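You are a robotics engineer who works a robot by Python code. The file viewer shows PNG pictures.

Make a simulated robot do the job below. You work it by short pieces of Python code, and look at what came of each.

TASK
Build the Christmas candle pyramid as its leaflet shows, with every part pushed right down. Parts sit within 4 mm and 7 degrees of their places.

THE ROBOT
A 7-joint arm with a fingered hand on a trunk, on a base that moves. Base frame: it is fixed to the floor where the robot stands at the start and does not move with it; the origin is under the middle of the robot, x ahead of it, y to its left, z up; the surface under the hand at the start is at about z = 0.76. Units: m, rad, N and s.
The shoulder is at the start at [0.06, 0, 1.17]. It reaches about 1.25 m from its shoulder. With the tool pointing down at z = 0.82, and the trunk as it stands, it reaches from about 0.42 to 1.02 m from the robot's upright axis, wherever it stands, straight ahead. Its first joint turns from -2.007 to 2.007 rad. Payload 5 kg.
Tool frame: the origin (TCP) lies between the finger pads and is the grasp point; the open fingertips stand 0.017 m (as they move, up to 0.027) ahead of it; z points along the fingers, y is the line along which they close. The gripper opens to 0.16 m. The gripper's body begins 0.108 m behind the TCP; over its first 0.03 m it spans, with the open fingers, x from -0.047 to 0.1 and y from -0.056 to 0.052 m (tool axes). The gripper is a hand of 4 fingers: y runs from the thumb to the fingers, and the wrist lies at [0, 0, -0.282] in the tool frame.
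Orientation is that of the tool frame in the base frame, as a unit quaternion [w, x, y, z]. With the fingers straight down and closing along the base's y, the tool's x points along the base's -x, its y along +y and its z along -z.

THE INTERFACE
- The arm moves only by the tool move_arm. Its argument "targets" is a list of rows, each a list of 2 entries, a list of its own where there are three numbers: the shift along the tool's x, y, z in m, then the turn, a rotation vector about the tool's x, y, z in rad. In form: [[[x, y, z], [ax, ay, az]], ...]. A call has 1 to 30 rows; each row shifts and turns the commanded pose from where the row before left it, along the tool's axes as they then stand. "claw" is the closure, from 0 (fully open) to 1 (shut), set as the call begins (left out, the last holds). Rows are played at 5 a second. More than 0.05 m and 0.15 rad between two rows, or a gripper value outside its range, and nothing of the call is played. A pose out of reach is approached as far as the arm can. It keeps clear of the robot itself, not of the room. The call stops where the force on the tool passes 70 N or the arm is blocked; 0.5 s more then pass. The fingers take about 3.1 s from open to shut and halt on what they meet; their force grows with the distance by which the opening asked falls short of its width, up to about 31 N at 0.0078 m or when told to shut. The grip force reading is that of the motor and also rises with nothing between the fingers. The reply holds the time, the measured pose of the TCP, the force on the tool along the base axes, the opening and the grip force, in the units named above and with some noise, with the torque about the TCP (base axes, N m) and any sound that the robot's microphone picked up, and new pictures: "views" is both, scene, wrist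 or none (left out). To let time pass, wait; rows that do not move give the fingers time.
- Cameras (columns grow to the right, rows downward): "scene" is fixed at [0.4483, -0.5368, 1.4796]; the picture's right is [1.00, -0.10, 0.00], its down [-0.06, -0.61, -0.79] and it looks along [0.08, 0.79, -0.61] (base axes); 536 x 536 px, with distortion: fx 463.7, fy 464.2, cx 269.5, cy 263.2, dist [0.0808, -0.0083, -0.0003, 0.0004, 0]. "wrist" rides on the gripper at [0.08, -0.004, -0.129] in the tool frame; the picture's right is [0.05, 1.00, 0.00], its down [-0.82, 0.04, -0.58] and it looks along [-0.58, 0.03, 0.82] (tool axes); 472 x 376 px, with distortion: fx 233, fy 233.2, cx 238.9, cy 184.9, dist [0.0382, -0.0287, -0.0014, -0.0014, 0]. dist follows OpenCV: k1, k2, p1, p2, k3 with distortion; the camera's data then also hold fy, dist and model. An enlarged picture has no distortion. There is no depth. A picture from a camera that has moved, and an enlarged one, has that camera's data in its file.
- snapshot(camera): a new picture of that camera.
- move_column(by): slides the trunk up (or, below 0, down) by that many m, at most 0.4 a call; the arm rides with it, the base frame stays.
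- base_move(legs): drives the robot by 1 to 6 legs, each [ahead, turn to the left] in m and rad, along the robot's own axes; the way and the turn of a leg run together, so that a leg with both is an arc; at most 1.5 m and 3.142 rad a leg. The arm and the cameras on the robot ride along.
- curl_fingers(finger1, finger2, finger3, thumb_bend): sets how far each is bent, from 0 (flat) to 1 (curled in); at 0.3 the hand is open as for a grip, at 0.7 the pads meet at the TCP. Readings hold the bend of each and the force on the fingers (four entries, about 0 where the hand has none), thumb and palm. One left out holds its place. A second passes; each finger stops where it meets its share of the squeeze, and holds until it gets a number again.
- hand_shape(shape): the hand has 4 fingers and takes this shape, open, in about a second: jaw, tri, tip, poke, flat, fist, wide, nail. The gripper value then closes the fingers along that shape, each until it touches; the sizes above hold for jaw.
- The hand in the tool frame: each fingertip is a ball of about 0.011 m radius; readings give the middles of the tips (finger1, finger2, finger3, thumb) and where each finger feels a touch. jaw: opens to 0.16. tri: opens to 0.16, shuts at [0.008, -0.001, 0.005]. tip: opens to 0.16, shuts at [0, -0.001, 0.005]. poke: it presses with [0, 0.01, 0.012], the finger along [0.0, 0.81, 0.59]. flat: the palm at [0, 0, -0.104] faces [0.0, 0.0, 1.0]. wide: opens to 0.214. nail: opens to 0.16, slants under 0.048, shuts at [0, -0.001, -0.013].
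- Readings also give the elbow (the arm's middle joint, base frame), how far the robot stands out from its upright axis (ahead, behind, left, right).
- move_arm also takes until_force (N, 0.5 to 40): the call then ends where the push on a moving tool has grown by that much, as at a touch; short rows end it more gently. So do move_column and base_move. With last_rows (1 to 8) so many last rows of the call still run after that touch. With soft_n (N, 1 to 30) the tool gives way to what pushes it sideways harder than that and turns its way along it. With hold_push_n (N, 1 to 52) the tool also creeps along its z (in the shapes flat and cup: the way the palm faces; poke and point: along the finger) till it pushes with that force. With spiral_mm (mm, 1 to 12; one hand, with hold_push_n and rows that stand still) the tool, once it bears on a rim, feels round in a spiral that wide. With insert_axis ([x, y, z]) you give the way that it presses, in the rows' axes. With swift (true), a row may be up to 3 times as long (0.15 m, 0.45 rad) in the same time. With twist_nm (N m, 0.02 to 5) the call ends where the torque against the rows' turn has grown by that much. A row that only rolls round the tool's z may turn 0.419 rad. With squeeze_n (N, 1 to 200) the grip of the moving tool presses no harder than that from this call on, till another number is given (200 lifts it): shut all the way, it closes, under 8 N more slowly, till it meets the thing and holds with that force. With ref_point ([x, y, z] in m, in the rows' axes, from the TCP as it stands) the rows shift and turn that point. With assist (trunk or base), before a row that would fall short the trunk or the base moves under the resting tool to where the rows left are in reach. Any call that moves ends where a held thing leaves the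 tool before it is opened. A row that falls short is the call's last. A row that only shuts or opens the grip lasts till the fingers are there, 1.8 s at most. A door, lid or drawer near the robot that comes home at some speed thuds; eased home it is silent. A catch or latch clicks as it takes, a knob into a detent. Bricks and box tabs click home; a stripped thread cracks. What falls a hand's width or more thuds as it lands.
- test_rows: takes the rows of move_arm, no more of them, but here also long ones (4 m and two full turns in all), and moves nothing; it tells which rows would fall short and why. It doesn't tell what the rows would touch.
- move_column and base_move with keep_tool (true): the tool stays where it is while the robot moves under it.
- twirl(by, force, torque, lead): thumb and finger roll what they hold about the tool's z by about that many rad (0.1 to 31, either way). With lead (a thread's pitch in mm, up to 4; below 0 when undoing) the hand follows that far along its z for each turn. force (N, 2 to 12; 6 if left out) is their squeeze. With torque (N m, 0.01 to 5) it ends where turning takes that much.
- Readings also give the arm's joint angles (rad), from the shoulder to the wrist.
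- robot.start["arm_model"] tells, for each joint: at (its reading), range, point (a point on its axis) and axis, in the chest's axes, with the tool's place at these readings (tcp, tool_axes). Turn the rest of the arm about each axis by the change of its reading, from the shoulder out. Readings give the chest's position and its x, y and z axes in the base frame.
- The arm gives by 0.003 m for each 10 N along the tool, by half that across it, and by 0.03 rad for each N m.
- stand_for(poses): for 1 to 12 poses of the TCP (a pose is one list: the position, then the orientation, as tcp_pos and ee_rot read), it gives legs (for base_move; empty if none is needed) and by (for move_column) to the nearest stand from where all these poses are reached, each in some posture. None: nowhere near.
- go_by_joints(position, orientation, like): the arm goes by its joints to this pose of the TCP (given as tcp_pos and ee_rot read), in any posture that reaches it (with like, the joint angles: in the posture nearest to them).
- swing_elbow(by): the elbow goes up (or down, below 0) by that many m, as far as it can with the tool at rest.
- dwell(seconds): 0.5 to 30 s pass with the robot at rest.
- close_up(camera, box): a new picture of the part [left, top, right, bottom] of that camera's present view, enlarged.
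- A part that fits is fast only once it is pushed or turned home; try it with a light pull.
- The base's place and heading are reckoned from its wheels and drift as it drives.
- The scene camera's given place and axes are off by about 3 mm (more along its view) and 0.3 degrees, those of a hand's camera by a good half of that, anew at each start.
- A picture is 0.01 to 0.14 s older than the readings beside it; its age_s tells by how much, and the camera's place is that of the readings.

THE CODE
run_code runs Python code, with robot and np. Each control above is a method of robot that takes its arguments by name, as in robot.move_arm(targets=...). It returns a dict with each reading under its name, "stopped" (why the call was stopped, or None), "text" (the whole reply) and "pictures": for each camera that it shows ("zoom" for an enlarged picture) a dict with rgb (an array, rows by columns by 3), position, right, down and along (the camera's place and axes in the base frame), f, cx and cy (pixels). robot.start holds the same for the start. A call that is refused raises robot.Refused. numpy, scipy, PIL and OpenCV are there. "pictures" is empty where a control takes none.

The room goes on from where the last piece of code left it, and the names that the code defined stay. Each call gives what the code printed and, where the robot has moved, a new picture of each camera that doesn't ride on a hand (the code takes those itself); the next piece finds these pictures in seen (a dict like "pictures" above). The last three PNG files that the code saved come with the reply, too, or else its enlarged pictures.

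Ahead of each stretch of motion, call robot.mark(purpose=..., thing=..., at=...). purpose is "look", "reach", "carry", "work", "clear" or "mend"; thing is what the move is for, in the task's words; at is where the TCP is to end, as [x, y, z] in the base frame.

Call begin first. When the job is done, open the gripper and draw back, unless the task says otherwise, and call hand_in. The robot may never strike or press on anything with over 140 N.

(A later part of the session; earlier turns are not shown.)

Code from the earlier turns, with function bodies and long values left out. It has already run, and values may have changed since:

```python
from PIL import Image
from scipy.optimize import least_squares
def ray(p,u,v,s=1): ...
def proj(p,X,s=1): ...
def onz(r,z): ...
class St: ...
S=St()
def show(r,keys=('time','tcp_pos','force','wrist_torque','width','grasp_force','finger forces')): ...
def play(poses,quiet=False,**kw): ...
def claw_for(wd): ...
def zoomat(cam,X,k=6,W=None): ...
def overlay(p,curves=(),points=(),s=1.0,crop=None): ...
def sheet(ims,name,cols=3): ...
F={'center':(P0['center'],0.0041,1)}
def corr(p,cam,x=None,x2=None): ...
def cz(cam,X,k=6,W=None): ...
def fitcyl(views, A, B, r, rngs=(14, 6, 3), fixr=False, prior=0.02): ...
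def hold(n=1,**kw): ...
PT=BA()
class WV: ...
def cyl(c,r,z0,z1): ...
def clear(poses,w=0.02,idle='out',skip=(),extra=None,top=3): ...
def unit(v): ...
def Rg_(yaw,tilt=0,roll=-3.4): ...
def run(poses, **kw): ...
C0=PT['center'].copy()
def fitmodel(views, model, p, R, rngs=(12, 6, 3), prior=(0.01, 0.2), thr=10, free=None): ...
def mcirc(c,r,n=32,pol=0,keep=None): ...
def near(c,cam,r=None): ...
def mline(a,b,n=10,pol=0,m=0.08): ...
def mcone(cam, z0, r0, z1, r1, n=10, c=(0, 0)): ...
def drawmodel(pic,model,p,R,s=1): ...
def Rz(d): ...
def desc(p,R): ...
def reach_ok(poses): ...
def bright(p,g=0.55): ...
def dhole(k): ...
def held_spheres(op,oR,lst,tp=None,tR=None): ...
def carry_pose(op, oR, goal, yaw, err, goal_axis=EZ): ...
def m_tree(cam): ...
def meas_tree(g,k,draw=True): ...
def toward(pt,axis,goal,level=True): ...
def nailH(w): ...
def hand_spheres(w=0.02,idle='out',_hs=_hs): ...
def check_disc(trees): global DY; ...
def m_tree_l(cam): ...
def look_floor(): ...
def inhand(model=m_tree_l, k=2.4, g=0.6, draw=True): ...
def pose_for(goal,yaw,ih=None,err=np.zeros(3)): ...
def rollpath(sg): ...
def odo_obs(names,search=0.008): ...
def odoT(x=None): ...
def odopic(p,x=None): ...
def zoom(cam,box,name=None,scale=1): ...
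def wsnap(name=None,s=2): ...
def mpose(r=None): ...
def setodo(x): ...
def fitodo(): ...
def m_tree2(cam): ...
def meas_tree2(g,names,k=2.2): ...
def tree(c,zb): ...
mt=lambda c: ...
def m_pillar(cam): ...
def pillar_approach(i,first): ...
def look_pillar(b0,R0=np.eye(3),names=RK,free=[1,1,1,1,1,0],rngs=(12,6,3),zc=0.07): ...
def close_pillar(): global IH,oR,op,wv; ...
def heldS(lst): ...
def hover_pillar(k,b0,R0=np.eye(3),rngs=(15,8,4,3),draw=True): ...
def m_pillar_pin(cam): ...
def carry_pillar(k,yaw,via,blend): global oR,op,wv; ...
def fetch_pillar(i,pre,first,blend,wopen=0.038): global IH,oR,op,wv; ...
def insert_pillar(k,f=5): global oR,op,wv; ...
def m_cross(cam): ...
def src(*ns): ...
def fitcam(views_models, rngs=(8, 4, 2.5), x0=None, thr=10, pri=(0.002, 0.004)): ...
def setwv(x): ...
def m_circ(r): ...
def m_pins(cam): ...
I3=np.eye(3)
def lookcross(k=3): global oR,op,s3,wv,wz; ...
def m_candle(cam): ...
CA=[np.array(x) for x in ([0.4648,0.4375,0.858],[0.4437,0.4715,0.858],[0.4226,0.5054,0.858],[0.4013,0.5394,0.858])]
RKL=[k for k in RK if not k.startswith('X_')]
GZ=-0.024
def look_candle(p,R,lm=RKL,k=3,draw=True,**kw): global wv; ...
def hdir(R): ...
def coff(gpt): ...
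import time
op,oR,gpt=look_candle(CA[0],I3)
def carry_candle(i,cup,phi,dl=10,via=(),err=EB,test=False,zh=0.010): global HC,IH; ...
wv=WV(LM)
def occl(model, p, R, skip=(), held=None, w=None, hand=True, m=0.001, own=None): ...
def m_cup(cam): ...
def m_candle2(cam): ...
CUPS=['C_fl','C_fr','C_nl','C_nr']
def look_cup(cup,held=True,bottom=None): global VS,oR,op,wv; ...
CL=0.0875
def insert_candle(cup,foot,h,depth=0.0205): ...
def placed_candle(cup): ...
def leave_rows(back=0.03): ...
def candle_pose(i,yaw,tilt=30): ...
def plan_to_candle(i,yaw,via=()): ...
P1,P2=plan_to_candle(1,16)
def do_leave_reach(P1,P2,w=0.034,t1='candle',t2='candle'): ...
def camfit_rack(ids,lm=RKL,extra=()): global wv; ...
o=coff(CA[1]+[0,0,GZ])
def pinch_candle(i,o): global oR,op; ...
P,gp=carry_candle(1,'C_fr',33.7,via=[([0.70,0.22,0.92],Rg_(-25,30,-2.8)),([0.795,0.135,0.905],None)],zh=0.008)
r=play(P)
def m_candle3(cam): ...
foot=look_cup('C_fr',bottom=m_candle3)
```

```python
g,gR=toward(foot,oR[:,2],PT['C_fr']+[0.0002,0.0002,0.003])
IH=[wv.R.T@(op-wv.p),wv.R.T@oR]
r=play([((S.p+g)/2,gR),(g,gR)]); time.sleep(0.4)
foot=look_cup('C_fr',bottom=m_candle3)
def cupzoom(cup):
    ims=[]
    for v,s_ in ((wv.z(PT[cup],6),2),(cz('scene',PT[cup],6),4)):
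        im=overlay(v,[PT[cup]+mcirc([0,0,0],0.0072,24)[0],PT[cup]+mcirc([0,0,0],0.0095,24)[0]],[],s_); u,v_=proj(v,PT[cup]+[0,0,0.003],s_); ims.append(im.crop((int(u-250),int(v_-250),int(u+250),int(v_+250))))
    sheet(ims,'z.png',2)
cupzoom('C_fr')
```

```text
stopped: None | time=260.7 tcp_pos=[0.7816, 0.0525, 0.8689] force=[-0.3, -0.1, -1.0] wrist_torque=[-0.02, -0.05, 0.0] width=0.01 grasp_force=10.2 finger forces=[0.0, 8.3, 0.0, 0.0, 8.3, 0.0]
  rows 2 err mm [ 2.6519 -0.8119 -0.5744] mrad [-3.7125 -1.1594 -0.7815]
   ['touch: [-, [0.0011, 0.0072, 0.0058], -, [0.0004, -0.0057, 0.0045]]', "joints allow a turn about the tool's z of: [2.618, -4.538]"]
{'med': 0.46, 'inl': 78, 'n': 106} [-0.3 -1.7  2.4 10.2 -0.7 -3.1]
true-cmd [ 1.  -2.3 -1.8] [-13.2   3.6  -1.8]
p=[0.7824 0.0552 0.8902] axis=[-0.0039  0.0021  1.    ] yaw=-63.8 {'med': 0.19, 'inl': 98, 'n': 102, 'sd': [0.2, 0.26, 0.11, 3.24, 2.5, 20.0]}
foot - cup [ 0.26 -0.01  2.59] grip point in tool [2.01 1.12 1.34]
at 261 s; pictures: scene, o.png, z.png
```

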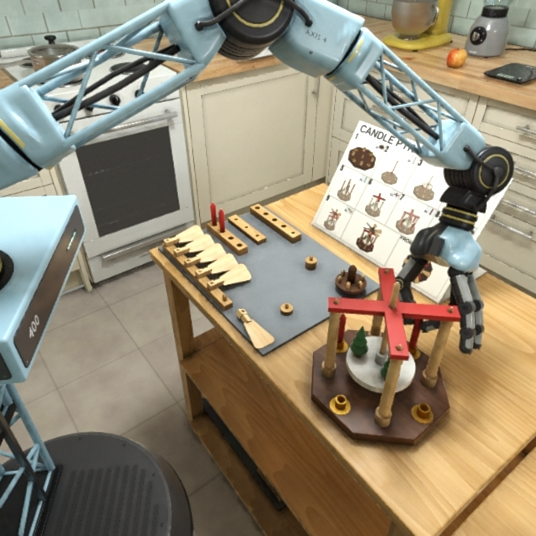

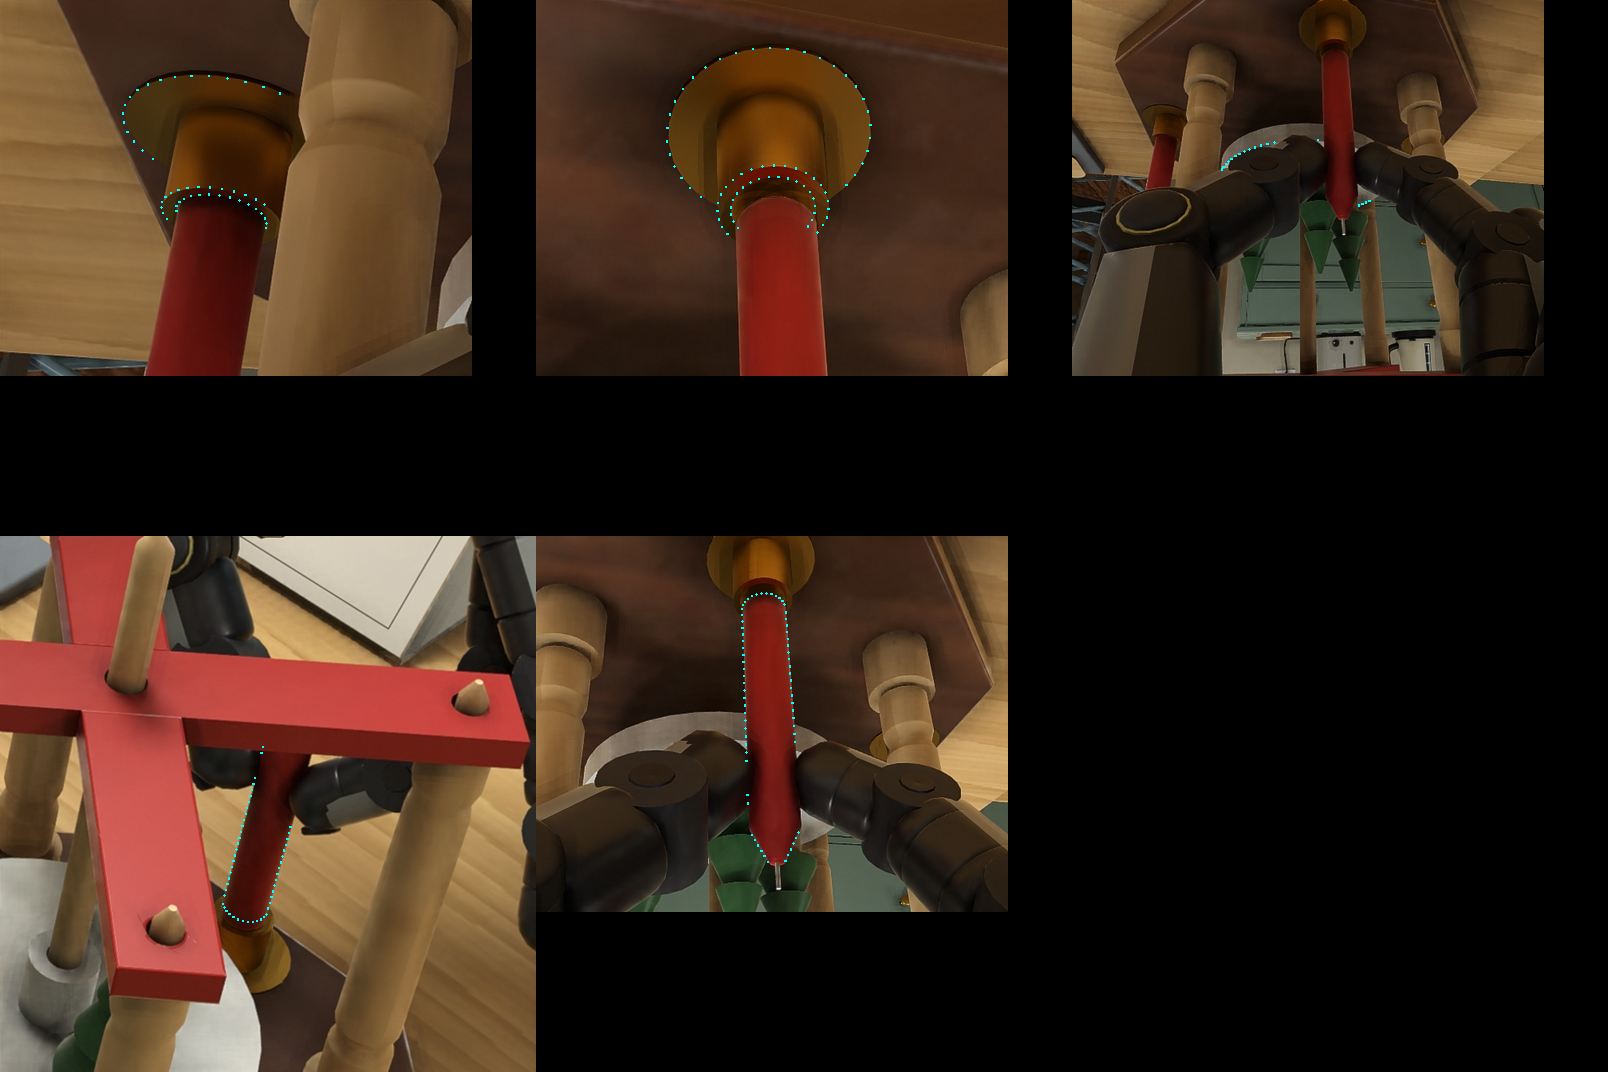

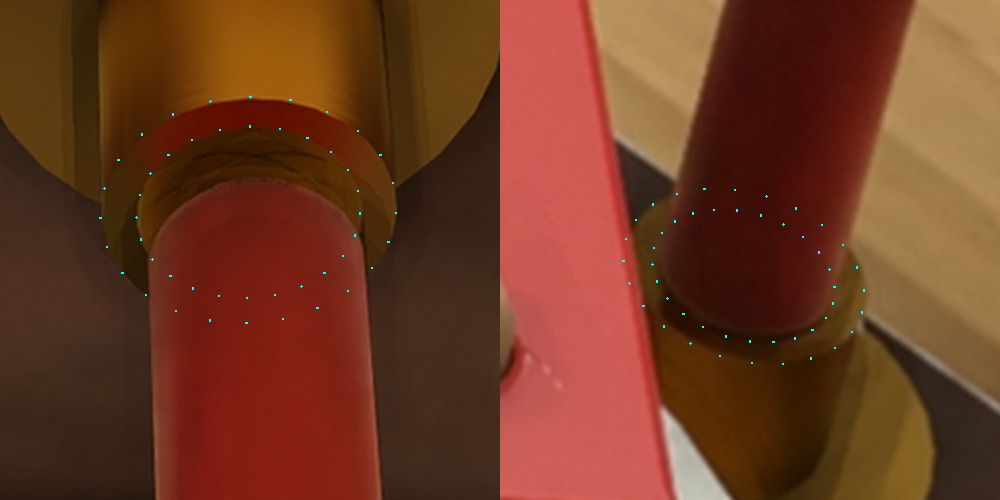

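```python
wz=wv.z(PT['C_fr']+[0,0,0.004],6); sz=cz('scene',PT['C_fr']+[0,0,0.004],6)
def cropat(v,X,s_,h=330,g=0.6):
    a=(np.asarray(v['rgb'])/255.)**g*255; im=Image.fromarray(a.astype(np.uint8)); im=im.resize((int(im.width*s_),int(im.height*s_)),Image.BICUBIC); u,v_=proj(v,X,s_); u0,v0=int(u-h),int(v_-h)
    return im.crop((u0,v0,u0+2*h,v0+2*h)),(u0,v0)
a,oa=cropat(wz,PT['C_fr']+[0,0,0.004],4); b,ob=cropat(sz,PT['C_fr']+[0,0,0.004],8); print(oa,ob)
for v in (wz,sz):
    d=v['position']-PT['C_fr']; print('elev',np.degrees(np.arcsin(unit(d)[2])),'az',np.degrees(np.arctan2(d[1],d[0])),'px/mm',v['f']/np.linalg.norm(d)/1000)
sheet([a,b],'z.png',2)
```

```text
(626, 367) (1818, 1961)
elev 45.302132532593184 az 48.24200012385757 px/mm 7.232787140216909
elev 44.971297066913685 az -119.50129643035524 px/mm 2.93518216222397
at 261 s; pictures: z.png
```

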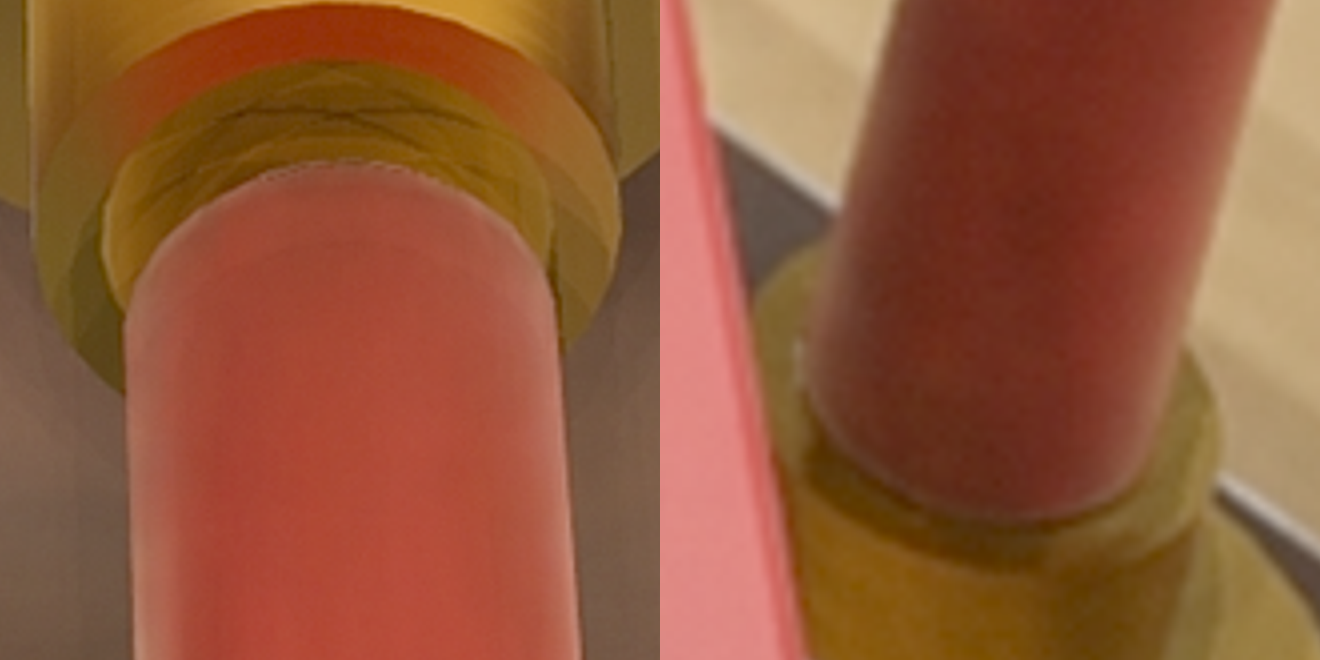

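```python
def circ_from_pts(sets,C,r,fixr=False):
    def res(x):
        o=[]
        for v,pts,off,s_ in sets:
            for u,v_ in pts:
                X=onz(ray(v,u+off[0],v_+off[1],s_),x[2]); o.append(1000*(np.linalg.norm(X[:2]-x[:2])-(r if fixr else x[3])))
        return np.array(o+[(x[3]-r)*10])
    s=least_squares(res,[*C,r],x_scale=1e-3); return s.x,np.round(s.fun,2)
W_=[(342,165),(280,173),(220,200),(170,240),(140,285),(410,172),(470,198),(520,240),(548,285)]
S_=[(u-660,v) for u,v in [(810,385),(830,425),(870,470),(930,503),(1000,520),(1060,513),(1110,492),(1140,455)]]
x,e=circ_from_pts([(wz,W_,oa,4),(sz,S_,ob,8)],foot,0.0065); print(1000*(x[:3]-PT['C_fr']),x[3],e)
Wh=[(330,62),(230,85),(140,150),(103,235),(430,80),(515,140),(553,225)]
print(1000*(circ_from_pts([(wz,Wh,oa,4)],PT['C_fr'],0.0072,True)[0][:3]-PT['C_fr']), [round(1000*np.linalg.norm(onz(ray(wz,u+oa[0],v+oa[1],4),PT['C_fr'][2])[:2]-PT['C_fr'][:2]),2) for u,v in Wh])
Sh=[(u-660,v) for u,v in [(1222,440),(1200,505),(1130,552),(1030,572),(930,560),(840,520),(1200,360)]]
print([round(1000*np.linalg.norm(onz(ray(sz,u+ob[0],v+ob[1],8),PT['C_fr'][2])[:2]-PT['C_fr'][:2]),2) for u,v in Sh])
```

```text
[-0.8063 -1.5333  2.1329] 0.006643736001525676 [ 0.    0.06 -0.    0.04  0.16 -0.03 -0.14 -0.11  0.07 -0.1  -0.18 -0.01  0.05  0.14 -0.    0.03  0.02  0.  ]
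[0.1008 0.0162 0.3409] [np.float64(7.05), np.float64(6.93), np.float64(6.96), np.float64(7.15), np.float64(7.03), np.float64(7.06), np.float64(7.32)]
[np.float64(9.75), np.float64(9.58), np.float64(9.2), np.float64(9.18), np.float64(9.33), np.float64(9.39), np.float64(9.93)]
at 261 s; pictures: none, as the robot has not moved
```

```python
def m_candle4(cam):
    return mcone(cam,-CL-0.003,0.0069,-0.012,0.0069,26)+[mcirc([0,0,-CL],0.00664,44,keep=near([0,0,0],cam))]
def refoot(cup,foot0=None):
    global op,oR,VS
    if foot0 is not None: op=np.array(foot0)-oR@[0,0,-CL]
    VS=[cz('scene',PT[cup]+[0,0,0.02],6),wv.z(PT[cup]+[0,0,0.018],4)]
    mm=occl(m_candle4,op,oR,skip=('sockets','base'),m=0.0003,own=[cyl(PT[cup],0.0093,0.782,0.7985)])
    op,oR,inf=fitmodel(VS,mm,op,oR,rngs=(6,4,2.5),prior=(0.003,0.05),free=[1,1,1,1,1,0],thr=6); f=op+oR@[0,0,-CL]
    print(desc(op,oR),inf,'\nfoot - cup',np.round(1000*(f-PT[cup]),2))
    ims=[]
    for v,s_ in zip(VS,(4,3)):
        im=drawmodel(v,mm,op,oR,s_); u,v_=proj(v,PT[cup]+[0,0,0.005],s_); ims.append(im.crop((int(u-280),int(v_-280),int(u+280),int(v_+280))))
    sheet(ims,'z.png',2); return f
foot=refoot('C_fr',x[:3]); IH=[wv.R.T@(op-wv.p),wv.R.T@oR]
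r=play([(S.p+[0.0008,0.0016,0],S.R)]*2,quiet=True); show(r); time.sleep(0.4)
f0=foot+[0.0008,0.0016,0]
_=look_cup('C_fr',bottom=m_candle4); foot=refoot('C_fr',f0)
```

```text
p=[0.7842 0.0572 0.8888] axis=[0.0364 0.0478 0.9982] yaw=-63.7 {'med': 0.36, 'inl': 88, 'n': 98, 'sd': [0.28, 0.35, 0.12, 4.6, 3.71, 20.0]} 
foot - cup [-1.48 -2.1   1.33]
stopped: None | time=261.2 tcp_pos=[0.7817, 0.0543, 0.8695] force=[-1.8, 0.3, -0.3] wrist_torque=[0.02, -0.03, -0.01] width=0.01 grasp_force=10.0 finger forces=[0.0, 8.3, 0.0, 0.0, 8.3, 0.0]
{'med': 0.48, 'inl': 77, 'n': 97} [-1.2 -1.5  0.8  5.2 -1.5  0.4]
true-cmd [ 0.9 -0.3 -1. ] [-7.7  2.3  0.5]
p=[0.7856 0.0611 0.8869] axis=[0.059  0.0785 0.9952] yaw=-63.6 {'med': 0.43, 'inl': 85, 'n': 102, 'sd': [0.35, 0.48, 0.12, 5.95, 4.57, 20.0]}
foot - cup [-2.02 -0.82 -0.27] grip point in tool [4.92 1.2  4.22]
p=[0.7857 0.0611 0.8866] axis=[0.0643 0.0825 0.9945] yaw=-63.5 {'med': 0.56, 'inl': 83, 'n': 121, 'sd': [0.37, 0.48, 0.1, 5.98, 4.62, 20.0]} 
foot - cup [-2.34 -1.15 -0.51]
at 261 s; pictures: scene, o.png, z.png
```

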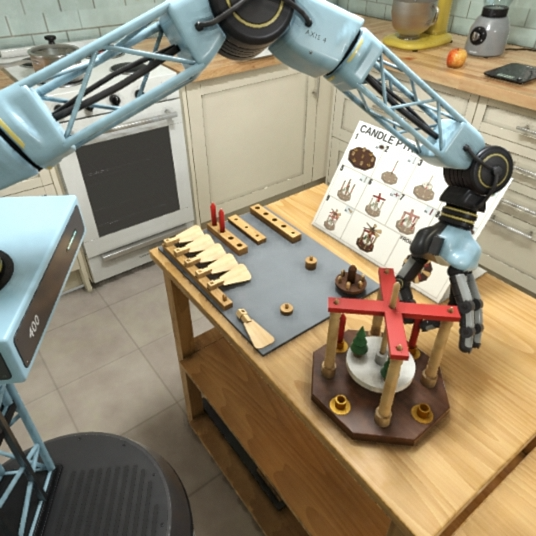

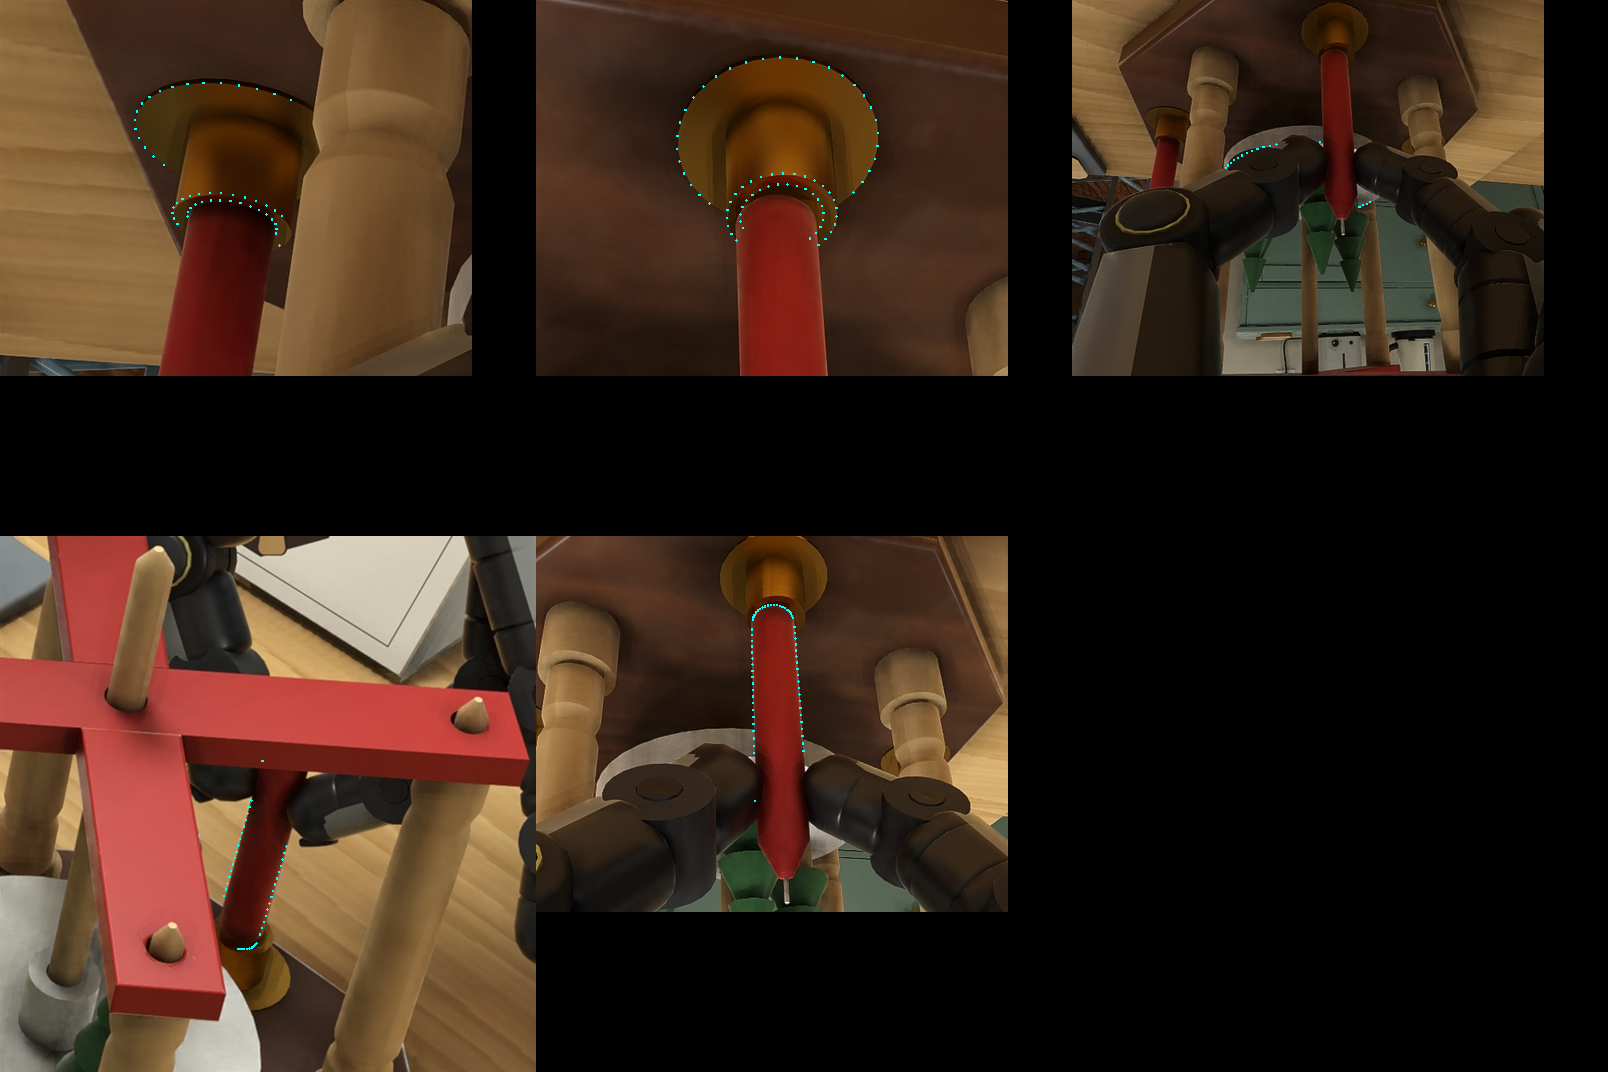

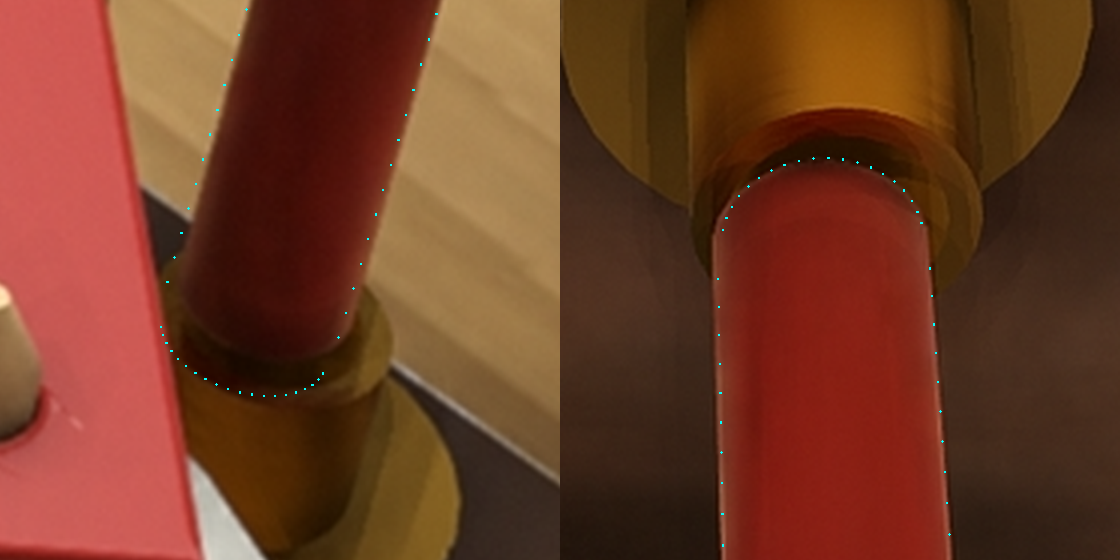

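```python
def redpic(p):
    a=np.asarray(p['rgb']).astype(float); q=dict(p); r_=(a[...,0]-a[...,1])/(a[...,0]+a[...,1]+12); g=np.clip((r_-0.18)/0.27,0,1)*200
    q['rgb']=np.stack([g,g,g],-1)
    for k in list(q):
        if k.startswith('_'): q.pop(k)
    return q
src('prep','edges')
def refoot(cup,foot0,R0=None,tilt_prior=0.01):
    global op,oR,VS
    oR=I3 if R0 is None else R0
    VS=[cz('scene',PT[cup]+[0,0,0.02],6),wv.z(PT[cup]+[0,0,0.018],4)]
    m4=lambda cam:mcone(cam,-0.003,0.0069,0.075,0.0069,26)+[mcirc([0,0,0],0.00664,44,keep=near([0,0,0],cam))]
    mm=occl(m4,foot0,oR,skip=('sockets','base'),m=0.0003,own=[cyl(PT[cup],0.0093,0.782,0.7985)])
    RP=[redpic(v) for v in VS]
    f,oR,inf=fitmodel(RP,mm,foot0,oR,rngs=(8,4,2.5),prior=(0.003,tilt_prior),free=[1,1,1,1,1,0],thr=10); op=f+oR@[0,0,CL]
    print(desc(op,oR),inf,'\nfoot - cup',np.round(1000*(f-PT[cup]),2))
    ims=[]
    for v,s_ in zip(VS+RP,(4,3,4,3)):
        im=drawmodel(v,mm,f,oR,s_); u,v_=proj(v,PT[cup]+[0,0,0.005],s_); ims.append(im.crop((int(u-280),int(v_-280),int(u+280),int(v_+280))))
    sheet(ims,'z.png',2); return f
foot=refoot('C_fr',PT['C_fr']+[-0.0006,0.0003,0.0025])
```

```text
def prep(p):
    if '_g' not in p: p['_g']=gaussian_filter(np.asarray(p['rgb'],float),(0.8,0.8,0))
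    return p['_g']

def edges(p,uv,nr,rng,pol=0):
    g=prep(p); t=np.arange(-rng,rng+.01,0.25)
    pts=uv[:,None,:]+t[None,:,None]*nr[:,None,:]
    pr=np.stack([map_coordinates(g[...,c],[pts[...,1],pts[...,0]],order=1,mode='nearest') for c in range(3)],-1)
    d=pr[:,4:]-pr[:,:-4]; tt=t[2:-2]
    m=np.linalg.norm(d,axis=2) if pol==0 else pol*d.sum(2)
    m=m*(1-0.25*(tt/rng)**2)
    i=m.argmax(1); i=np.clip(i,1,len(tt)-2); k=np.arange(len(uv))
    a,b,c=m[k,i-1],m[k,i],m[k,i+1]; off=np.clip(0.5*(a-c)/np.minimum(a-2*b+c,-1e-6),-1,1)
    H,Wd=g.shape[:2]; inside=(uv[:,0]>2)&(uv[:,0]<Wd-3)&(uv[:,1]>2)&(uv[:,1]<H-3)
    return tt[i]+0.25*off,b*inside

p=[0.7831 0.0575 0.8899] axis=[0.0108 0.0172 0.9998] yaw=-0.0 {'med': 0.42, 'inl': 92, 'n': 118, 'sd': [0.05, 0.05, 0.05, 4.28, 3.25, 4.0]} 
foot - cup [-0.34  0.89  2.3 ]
at 261 s; pictures: z.png
```

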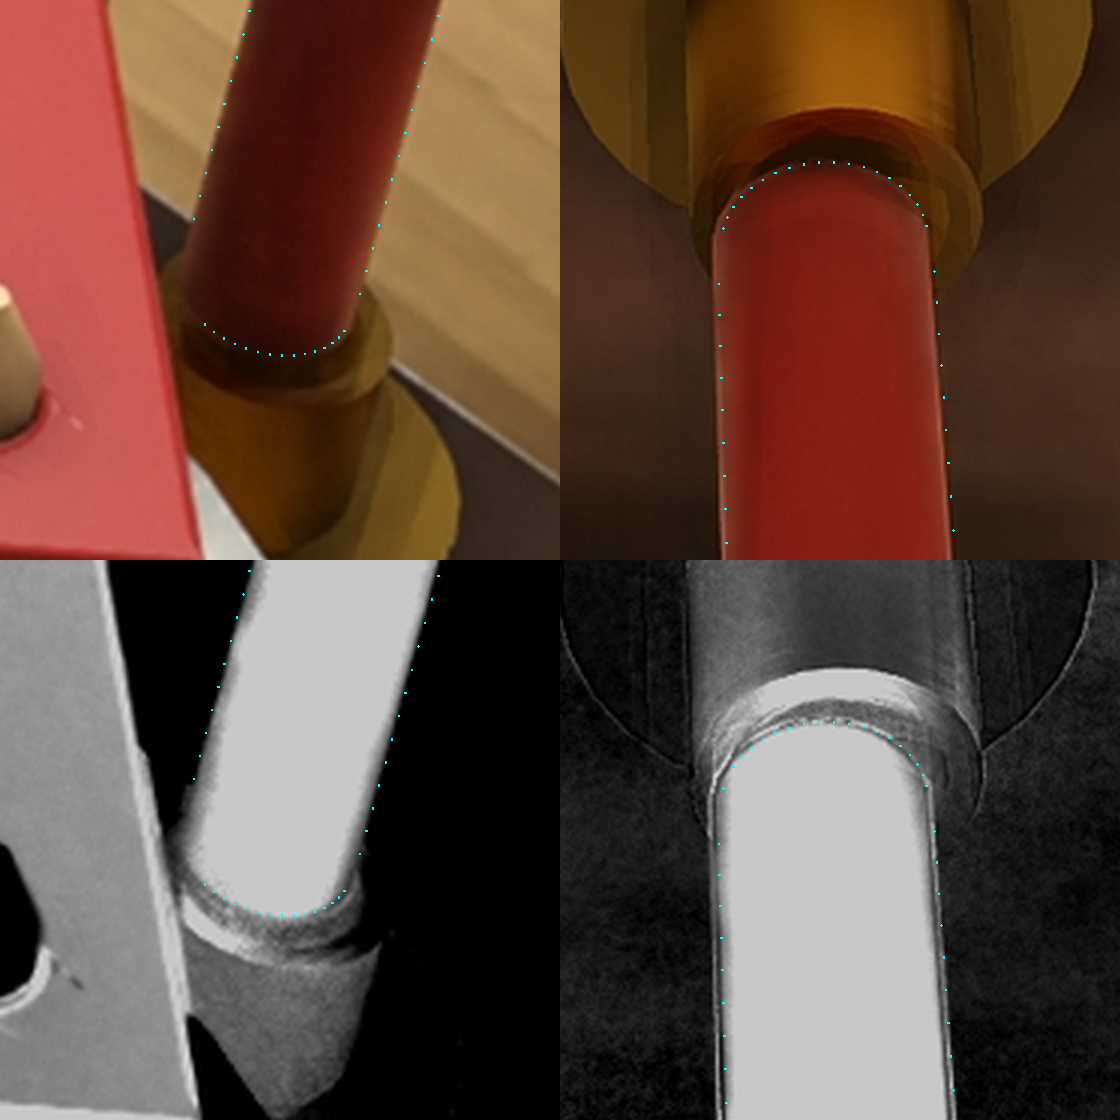

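```python
def guarded(poses,f,**kw):
    start=(S.p.copy(),S.R.copy()); r=play(poses,until_force=f,**kw)
    if r['stopped']:
        import re
        k=int(re.search(r'row (\d+)',r['stopped']).group(1))-1; a=start if k==0 else poses[k-1]; b=poses[k]
        d=b[0]-a[0]; t=np.dot(mpose(r)[0]-S.e-a[0],d)/max(np.dot(d,d),1e-12)
        S.p=a[0]+d*np.clip(t,0,1); S.R=b[1].copy(); print('  cmd now',S.p,'t',round(t,2))
    return r
def sink(d,h,depth=0.0205,f=4):
    g=S.p+np.array([d[0],d[1],0]); z0=S.p[2]; S.e=wv.err.copy()
    zs_=[0,h*0.6,h+0.001,h+0.003,h+0.006,h+0.010,h+0.0135,h+0.016,h+0.0175,h+0.019,h+depth]
    r=guarded([(g-[0,0,z],S.R) for z in zs_],f); print('below rim by about',round(1000*(z0-S.p[2]-h),1)); return r
r=sink([0.0006,-0.001],0.0023)
time.sleep(0.2); oR=I3; IH=[np.array([0.0002,0.001,0.0045])+S.R.T@[0,0,0.025],S.R.T]; _=look_cup('C_fr'); cupzoom('C_fr')
```

```text
stopped: stopped in row 11: the force on the tool changed by as much as was asked; the commanded pose now lies on the row's line, as far along as the tool got | time=264.0 tcp_pos=[0.7834, 0.0534, 0.8501] force=[0.5, -0.1, 2.2] wrist_torque=[-0.01, 0.02, -0.01] width=0.0099 grasp_force=10.2 finger forces=[0.0, 8.4, 0.0, 0.0, 8.8, 0.0]
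  rows 11 err mm [ 3.0478 -0.5037  3.4256] mrad [-3.7125 -1.1594 -0.7815]
   ['touch: [-, [-0.0003, 0.0079, 0.0055], -, [0.0006, -0.0067, 0.004]]', "joints allow a turn about the tool's z of: [2.618, -4.538]", "stopped in row 11: the force on the tool changed by as much as was asked; the commanded pose now lies on the row's line, as far along as the tool got"]
  cmd now [0.7812 0.0583 0.8488] t -1.96
below rim by about 19.0
{'med': 0.38, 'inl': 69, 'n': 91} [-2.2  0.1  1.4 -0.4 -3.  -0.6]
true-cmd [ 0.9 -0.2  1.3] [-4.7 -2.6  1.7]
p=[0.7847 0.0568 0.8725] axis=[ 0.0043 -0.0017  1.    ] yaw=0.1 {'med': 0.15, 'inl': 66, 'n': 69, 'sd': [0.34, 0.4, 0.17, 7.79, 6.56, 20.0]}
foot - cup [  1.91   1.84 -15.13] grip point in tool [1.66 2.56 1.09]
at 264 s; pictures: scene, o.png, z.png
```

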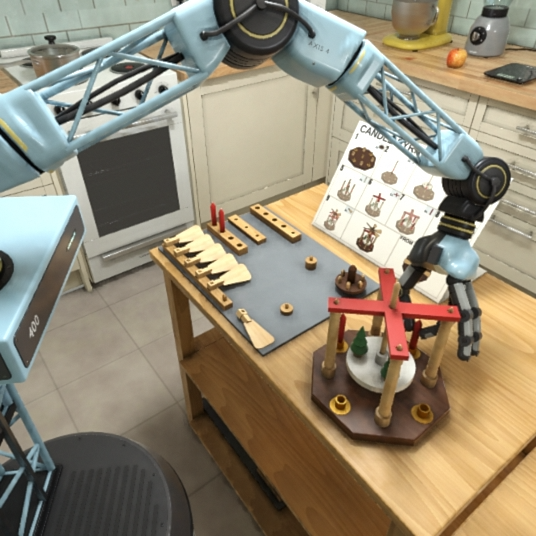

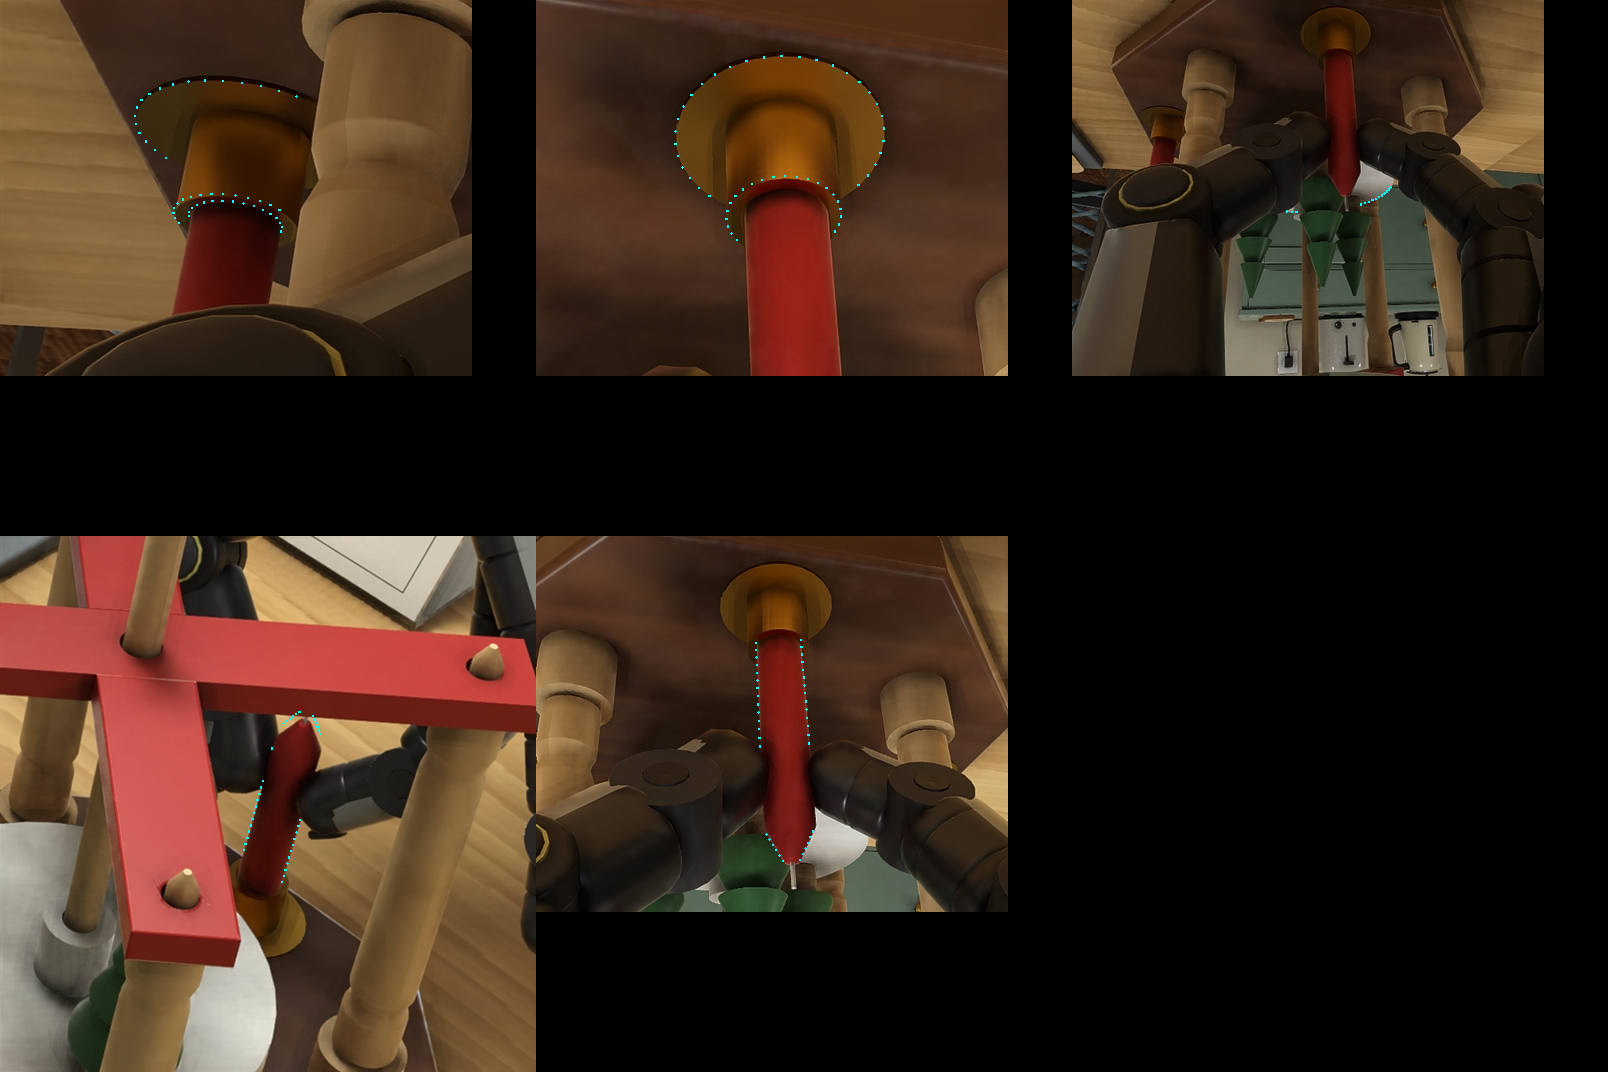

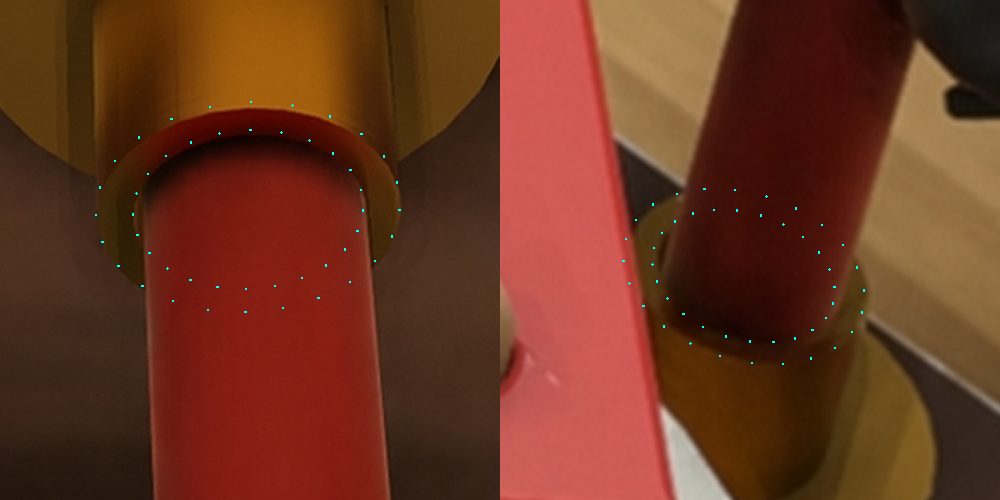

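```python
sb=cz('scene',[0.7,-0.01,0.79],3)
def m_oct(Ro):
    def f(cam):
        o=[]; P_=[Ro*np.array([np.cos(a),np.sin(a),0]) for a in np.radians(22.5+45*np.arange(9))]
        for A,B in zip(P_[:-1],P_[1:]): o.append(mline(A,B,14))
        return o
    return f
best=[]
for Ro in (0.132,0.134,0.136,0.138,0.140,0.142):
    c=np.array([*C0[:2],0.782]); mm=occl(m_oct(Ro),c,Rz(33.7),skip=('base',))
    p,R,inf=fitmodel([sb],mm,c,Rz(33.7),rngs=(6,3,2),free=[1,1,0,0,0,1]); print(Ro,desc(p,R),inf); best.append((inf['inl'],Ro,p,R,mm))
_,Ro,p,R,mm=max(best,key=lambda b:b[0]); drawmodel(sb,mm,p,R,2).save('o.png')
```

```text
0.132 p=[0.7038 0.0043 0.782 ] axis=[0. 0. 1.] yaw=33.5 {'med': 0.21, 'inl': 52, 'n': 61, 'sd': [0.08, 0.08, 4.0, 80.0, 80.0, 2.13]}
0.134 p=[ 0.7013 -0.0006  0.782 ] axis=[0. 0. 1.] yaw=41.7 {'med': 0.27, 'inl': 21, 'n': 27, 'sd': [0.17, 0.19, 4.0, 80.0, 80.0, 4.65]}
0.136 p=[0.7001 0.0002 0.782 ] axis=[0. 0. 1.] yaw=31.9 {'med': 0.01, 'inl': 11, 'n': 11, 'sd': [2.12, 3.39, 4.0, 80.0, 80.0, 10.23]}
0.138 p=[ 0.6984 -0.001   0.782 ] axis=[0. 0. 1.] yaw=30.7 {'med': 0.07, 'inl': 12, 'n': 12, 'sd': [2.1, 3.41, 4.0, 80.0, 80.0, 4.91]}
0.14 p=[ 0.7019 -0.0011  0.782 ] axis=[0. 0. 1.] yaw=33.5 {'med': 0.05, 'inl': 17, 'n': 18, 'sd': [0.33, 0.24, 4.0, 80.0, 80.0, 3.09]}
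0.142 p=[ 0.6981 -0.0014  0.782 ] axis=[0. 0. 1.] yaw=33.4 {'med': 0.11, 'inl': 29, 'n': 29, 'sd': [0.11, 0.08, 4.0, 80.0, 80.0, 2.65]}
at 264 s; pictures: o.png
```

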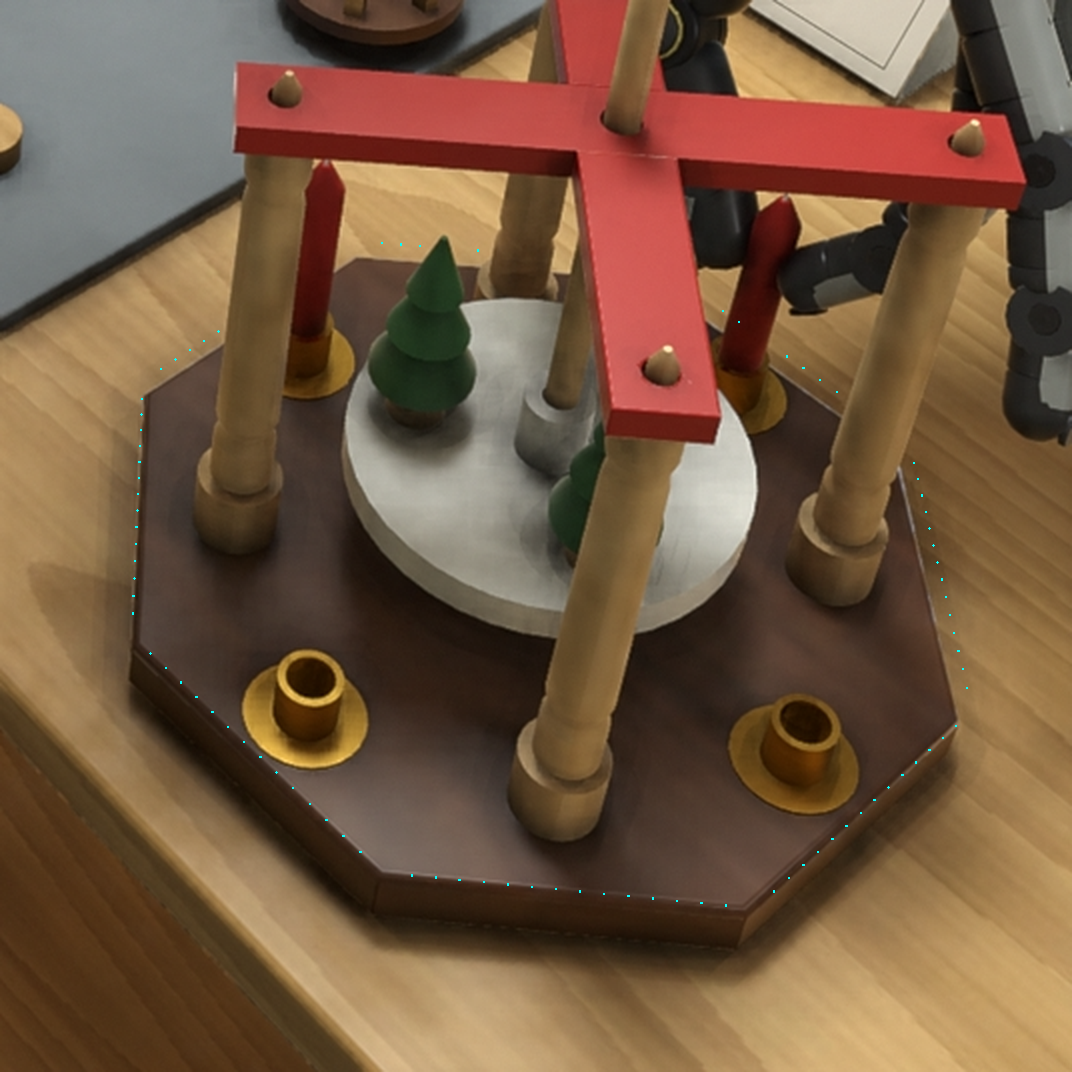

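```python
for k in ('P_left','P_near','P_right'):
    z_=cz('scene',PT[k],6); print(k,fitcyl([(z_,0.15,0.85)],PT[k]-[0,0,0.022],PT[k],0.0125,rngs=(6,3,2),prior=0.001))
PK=('P_far','P_left','P_near','P_right')
RS_=0.0125
def m_sock(cam):
    return mcone(cam,-0.021,RS_,-0.001,RS_,10)+[mcirc([0,0,0],RS_,40,keep=near([0,0,0],cam))]+mcone(cam,0.032,0.0087,0.068,0.0091,8)+mcone(cam,0.076,0.0091,0.112,0.0086,8)
def camfit_base(cup,held=None,draw=True):
    global wv
    wv=WV([],quiet=True); Wc=corr(wv.W,'wrist'); VM=[]
    def add(model,p,skip,c,k):
        u,v=proj(Wc,c)
        if not(0<u<472 and 0<v<320) or np.dot(c-Wc['position'],Wc['along'])<0.03: return
        m_=occl(model,p,I3,skip=skip,held=held)
        if sum(len(x[0]) for x in m_(Wc['position']-p))>10: VM.append((zoomat('wrist',c,k,wv.W),m_,p,I3))
    for k in CUPS: add(m_cup,PT[k],('sockets','base','pc'+k),PT[k]+[0,0,-0.008],4.5 if k==cup else 6)
    for k in PK: add(m_sock,PT[k],('sockets','base','pp'+k),PT[k]+[0,0,0.01],3.5)
    c=np.array([*C0[:2],0.8282]); add(lambda cam:[mcirc([0,0,0],0.06,90)],c,('disc',),c,1.5)
    c=np.array([*C0[:2],0.9]); add(lambda cam:mcone(cam,-0.05,0.005,0.045,0.005,16),c,('spindle',),c,2.5)
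    x1,inf=fitcam(VM,rngs=(16,8,4,2.5),thr=6); print(inf,np.round(1000*x1,1)); setwv(x1)
    if draw: sheet([drawmodel(corr(v[0],'wrist',None,x1),*v[1:]) for v in VM],'o.png',3)
HC=heldS([[0,0,-z,0.0062] for z in np.linspace(0.005,CL-0.007,15)])
camfit_base('C_fr',HC)
c=PT['C_fr']+[0,0,0.03]; VS=[cz('scene',c,6),wv.z(c,2.4)]
p_=np.array([*PT['C_fr'][:2],0.870]); mm=occl(m_candle2,p_,I3,skip=('sockets','base'),m=0.0005,own=[cyl(PT['C_fr'],0.0093,0.782,0.7995)])
p_,R_,inf=fitmodel(VS,mm,p_,I3,rngs=(8,4,2.5),prior=(0.003,0.05),free=[1,1,1,1,1,0]); print(desc(p_,R_),inf,1000*(p_+R_@[0,0,-CL]-PT['C_fr']),'in tool',1000*wv.R.T@(p_+R_@[0,0,GZ]-wv.p))
```

```text
P_left (array([0.613 , 0.0182, 0.7822]), array([0.6128, 0.0185, 0.8042]), np.float64(0.012903166667195237), 0.14988120693702625, 0.9090909090909091)
P_near (array([ 0.6831, -0.0876,  0.7821]), array([ 0.6834, -0.0875,  0.8041]), np.float64(0.012973637370821097), 0.14351363344688284, 0.975)
P_right (array([ 0.7892, -0.0172,  0.7821]), array([ 0.7895, -0.0171,  0.8041]), np.float64(0.01301439860690097), 0.12748920834758098, 0.9722222222222222)
{'med': 0.78, 'inl': 134, 'n': 223} [-2.1  0.1  1.6 -0.8 -1.8 -1. ]
true-cmd [ 0.8 -0.4  1.1] [-4.4 -2.9  0.5]
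p=[0.7832 0.055  0.8717] axis=[-0.0235 -0.0335  0.9992] yaw=-0.0 {'med': 0.18, 'inl': 68, 'n': 74, 'sd': [0.09, 0.12, 0.08, 4.1, 3.22, 20.0]} [  2.7784   2.821  -15.8528] in tool [1.0003 2.6241 2.2114]
at 264 s; pictures: o.png
```

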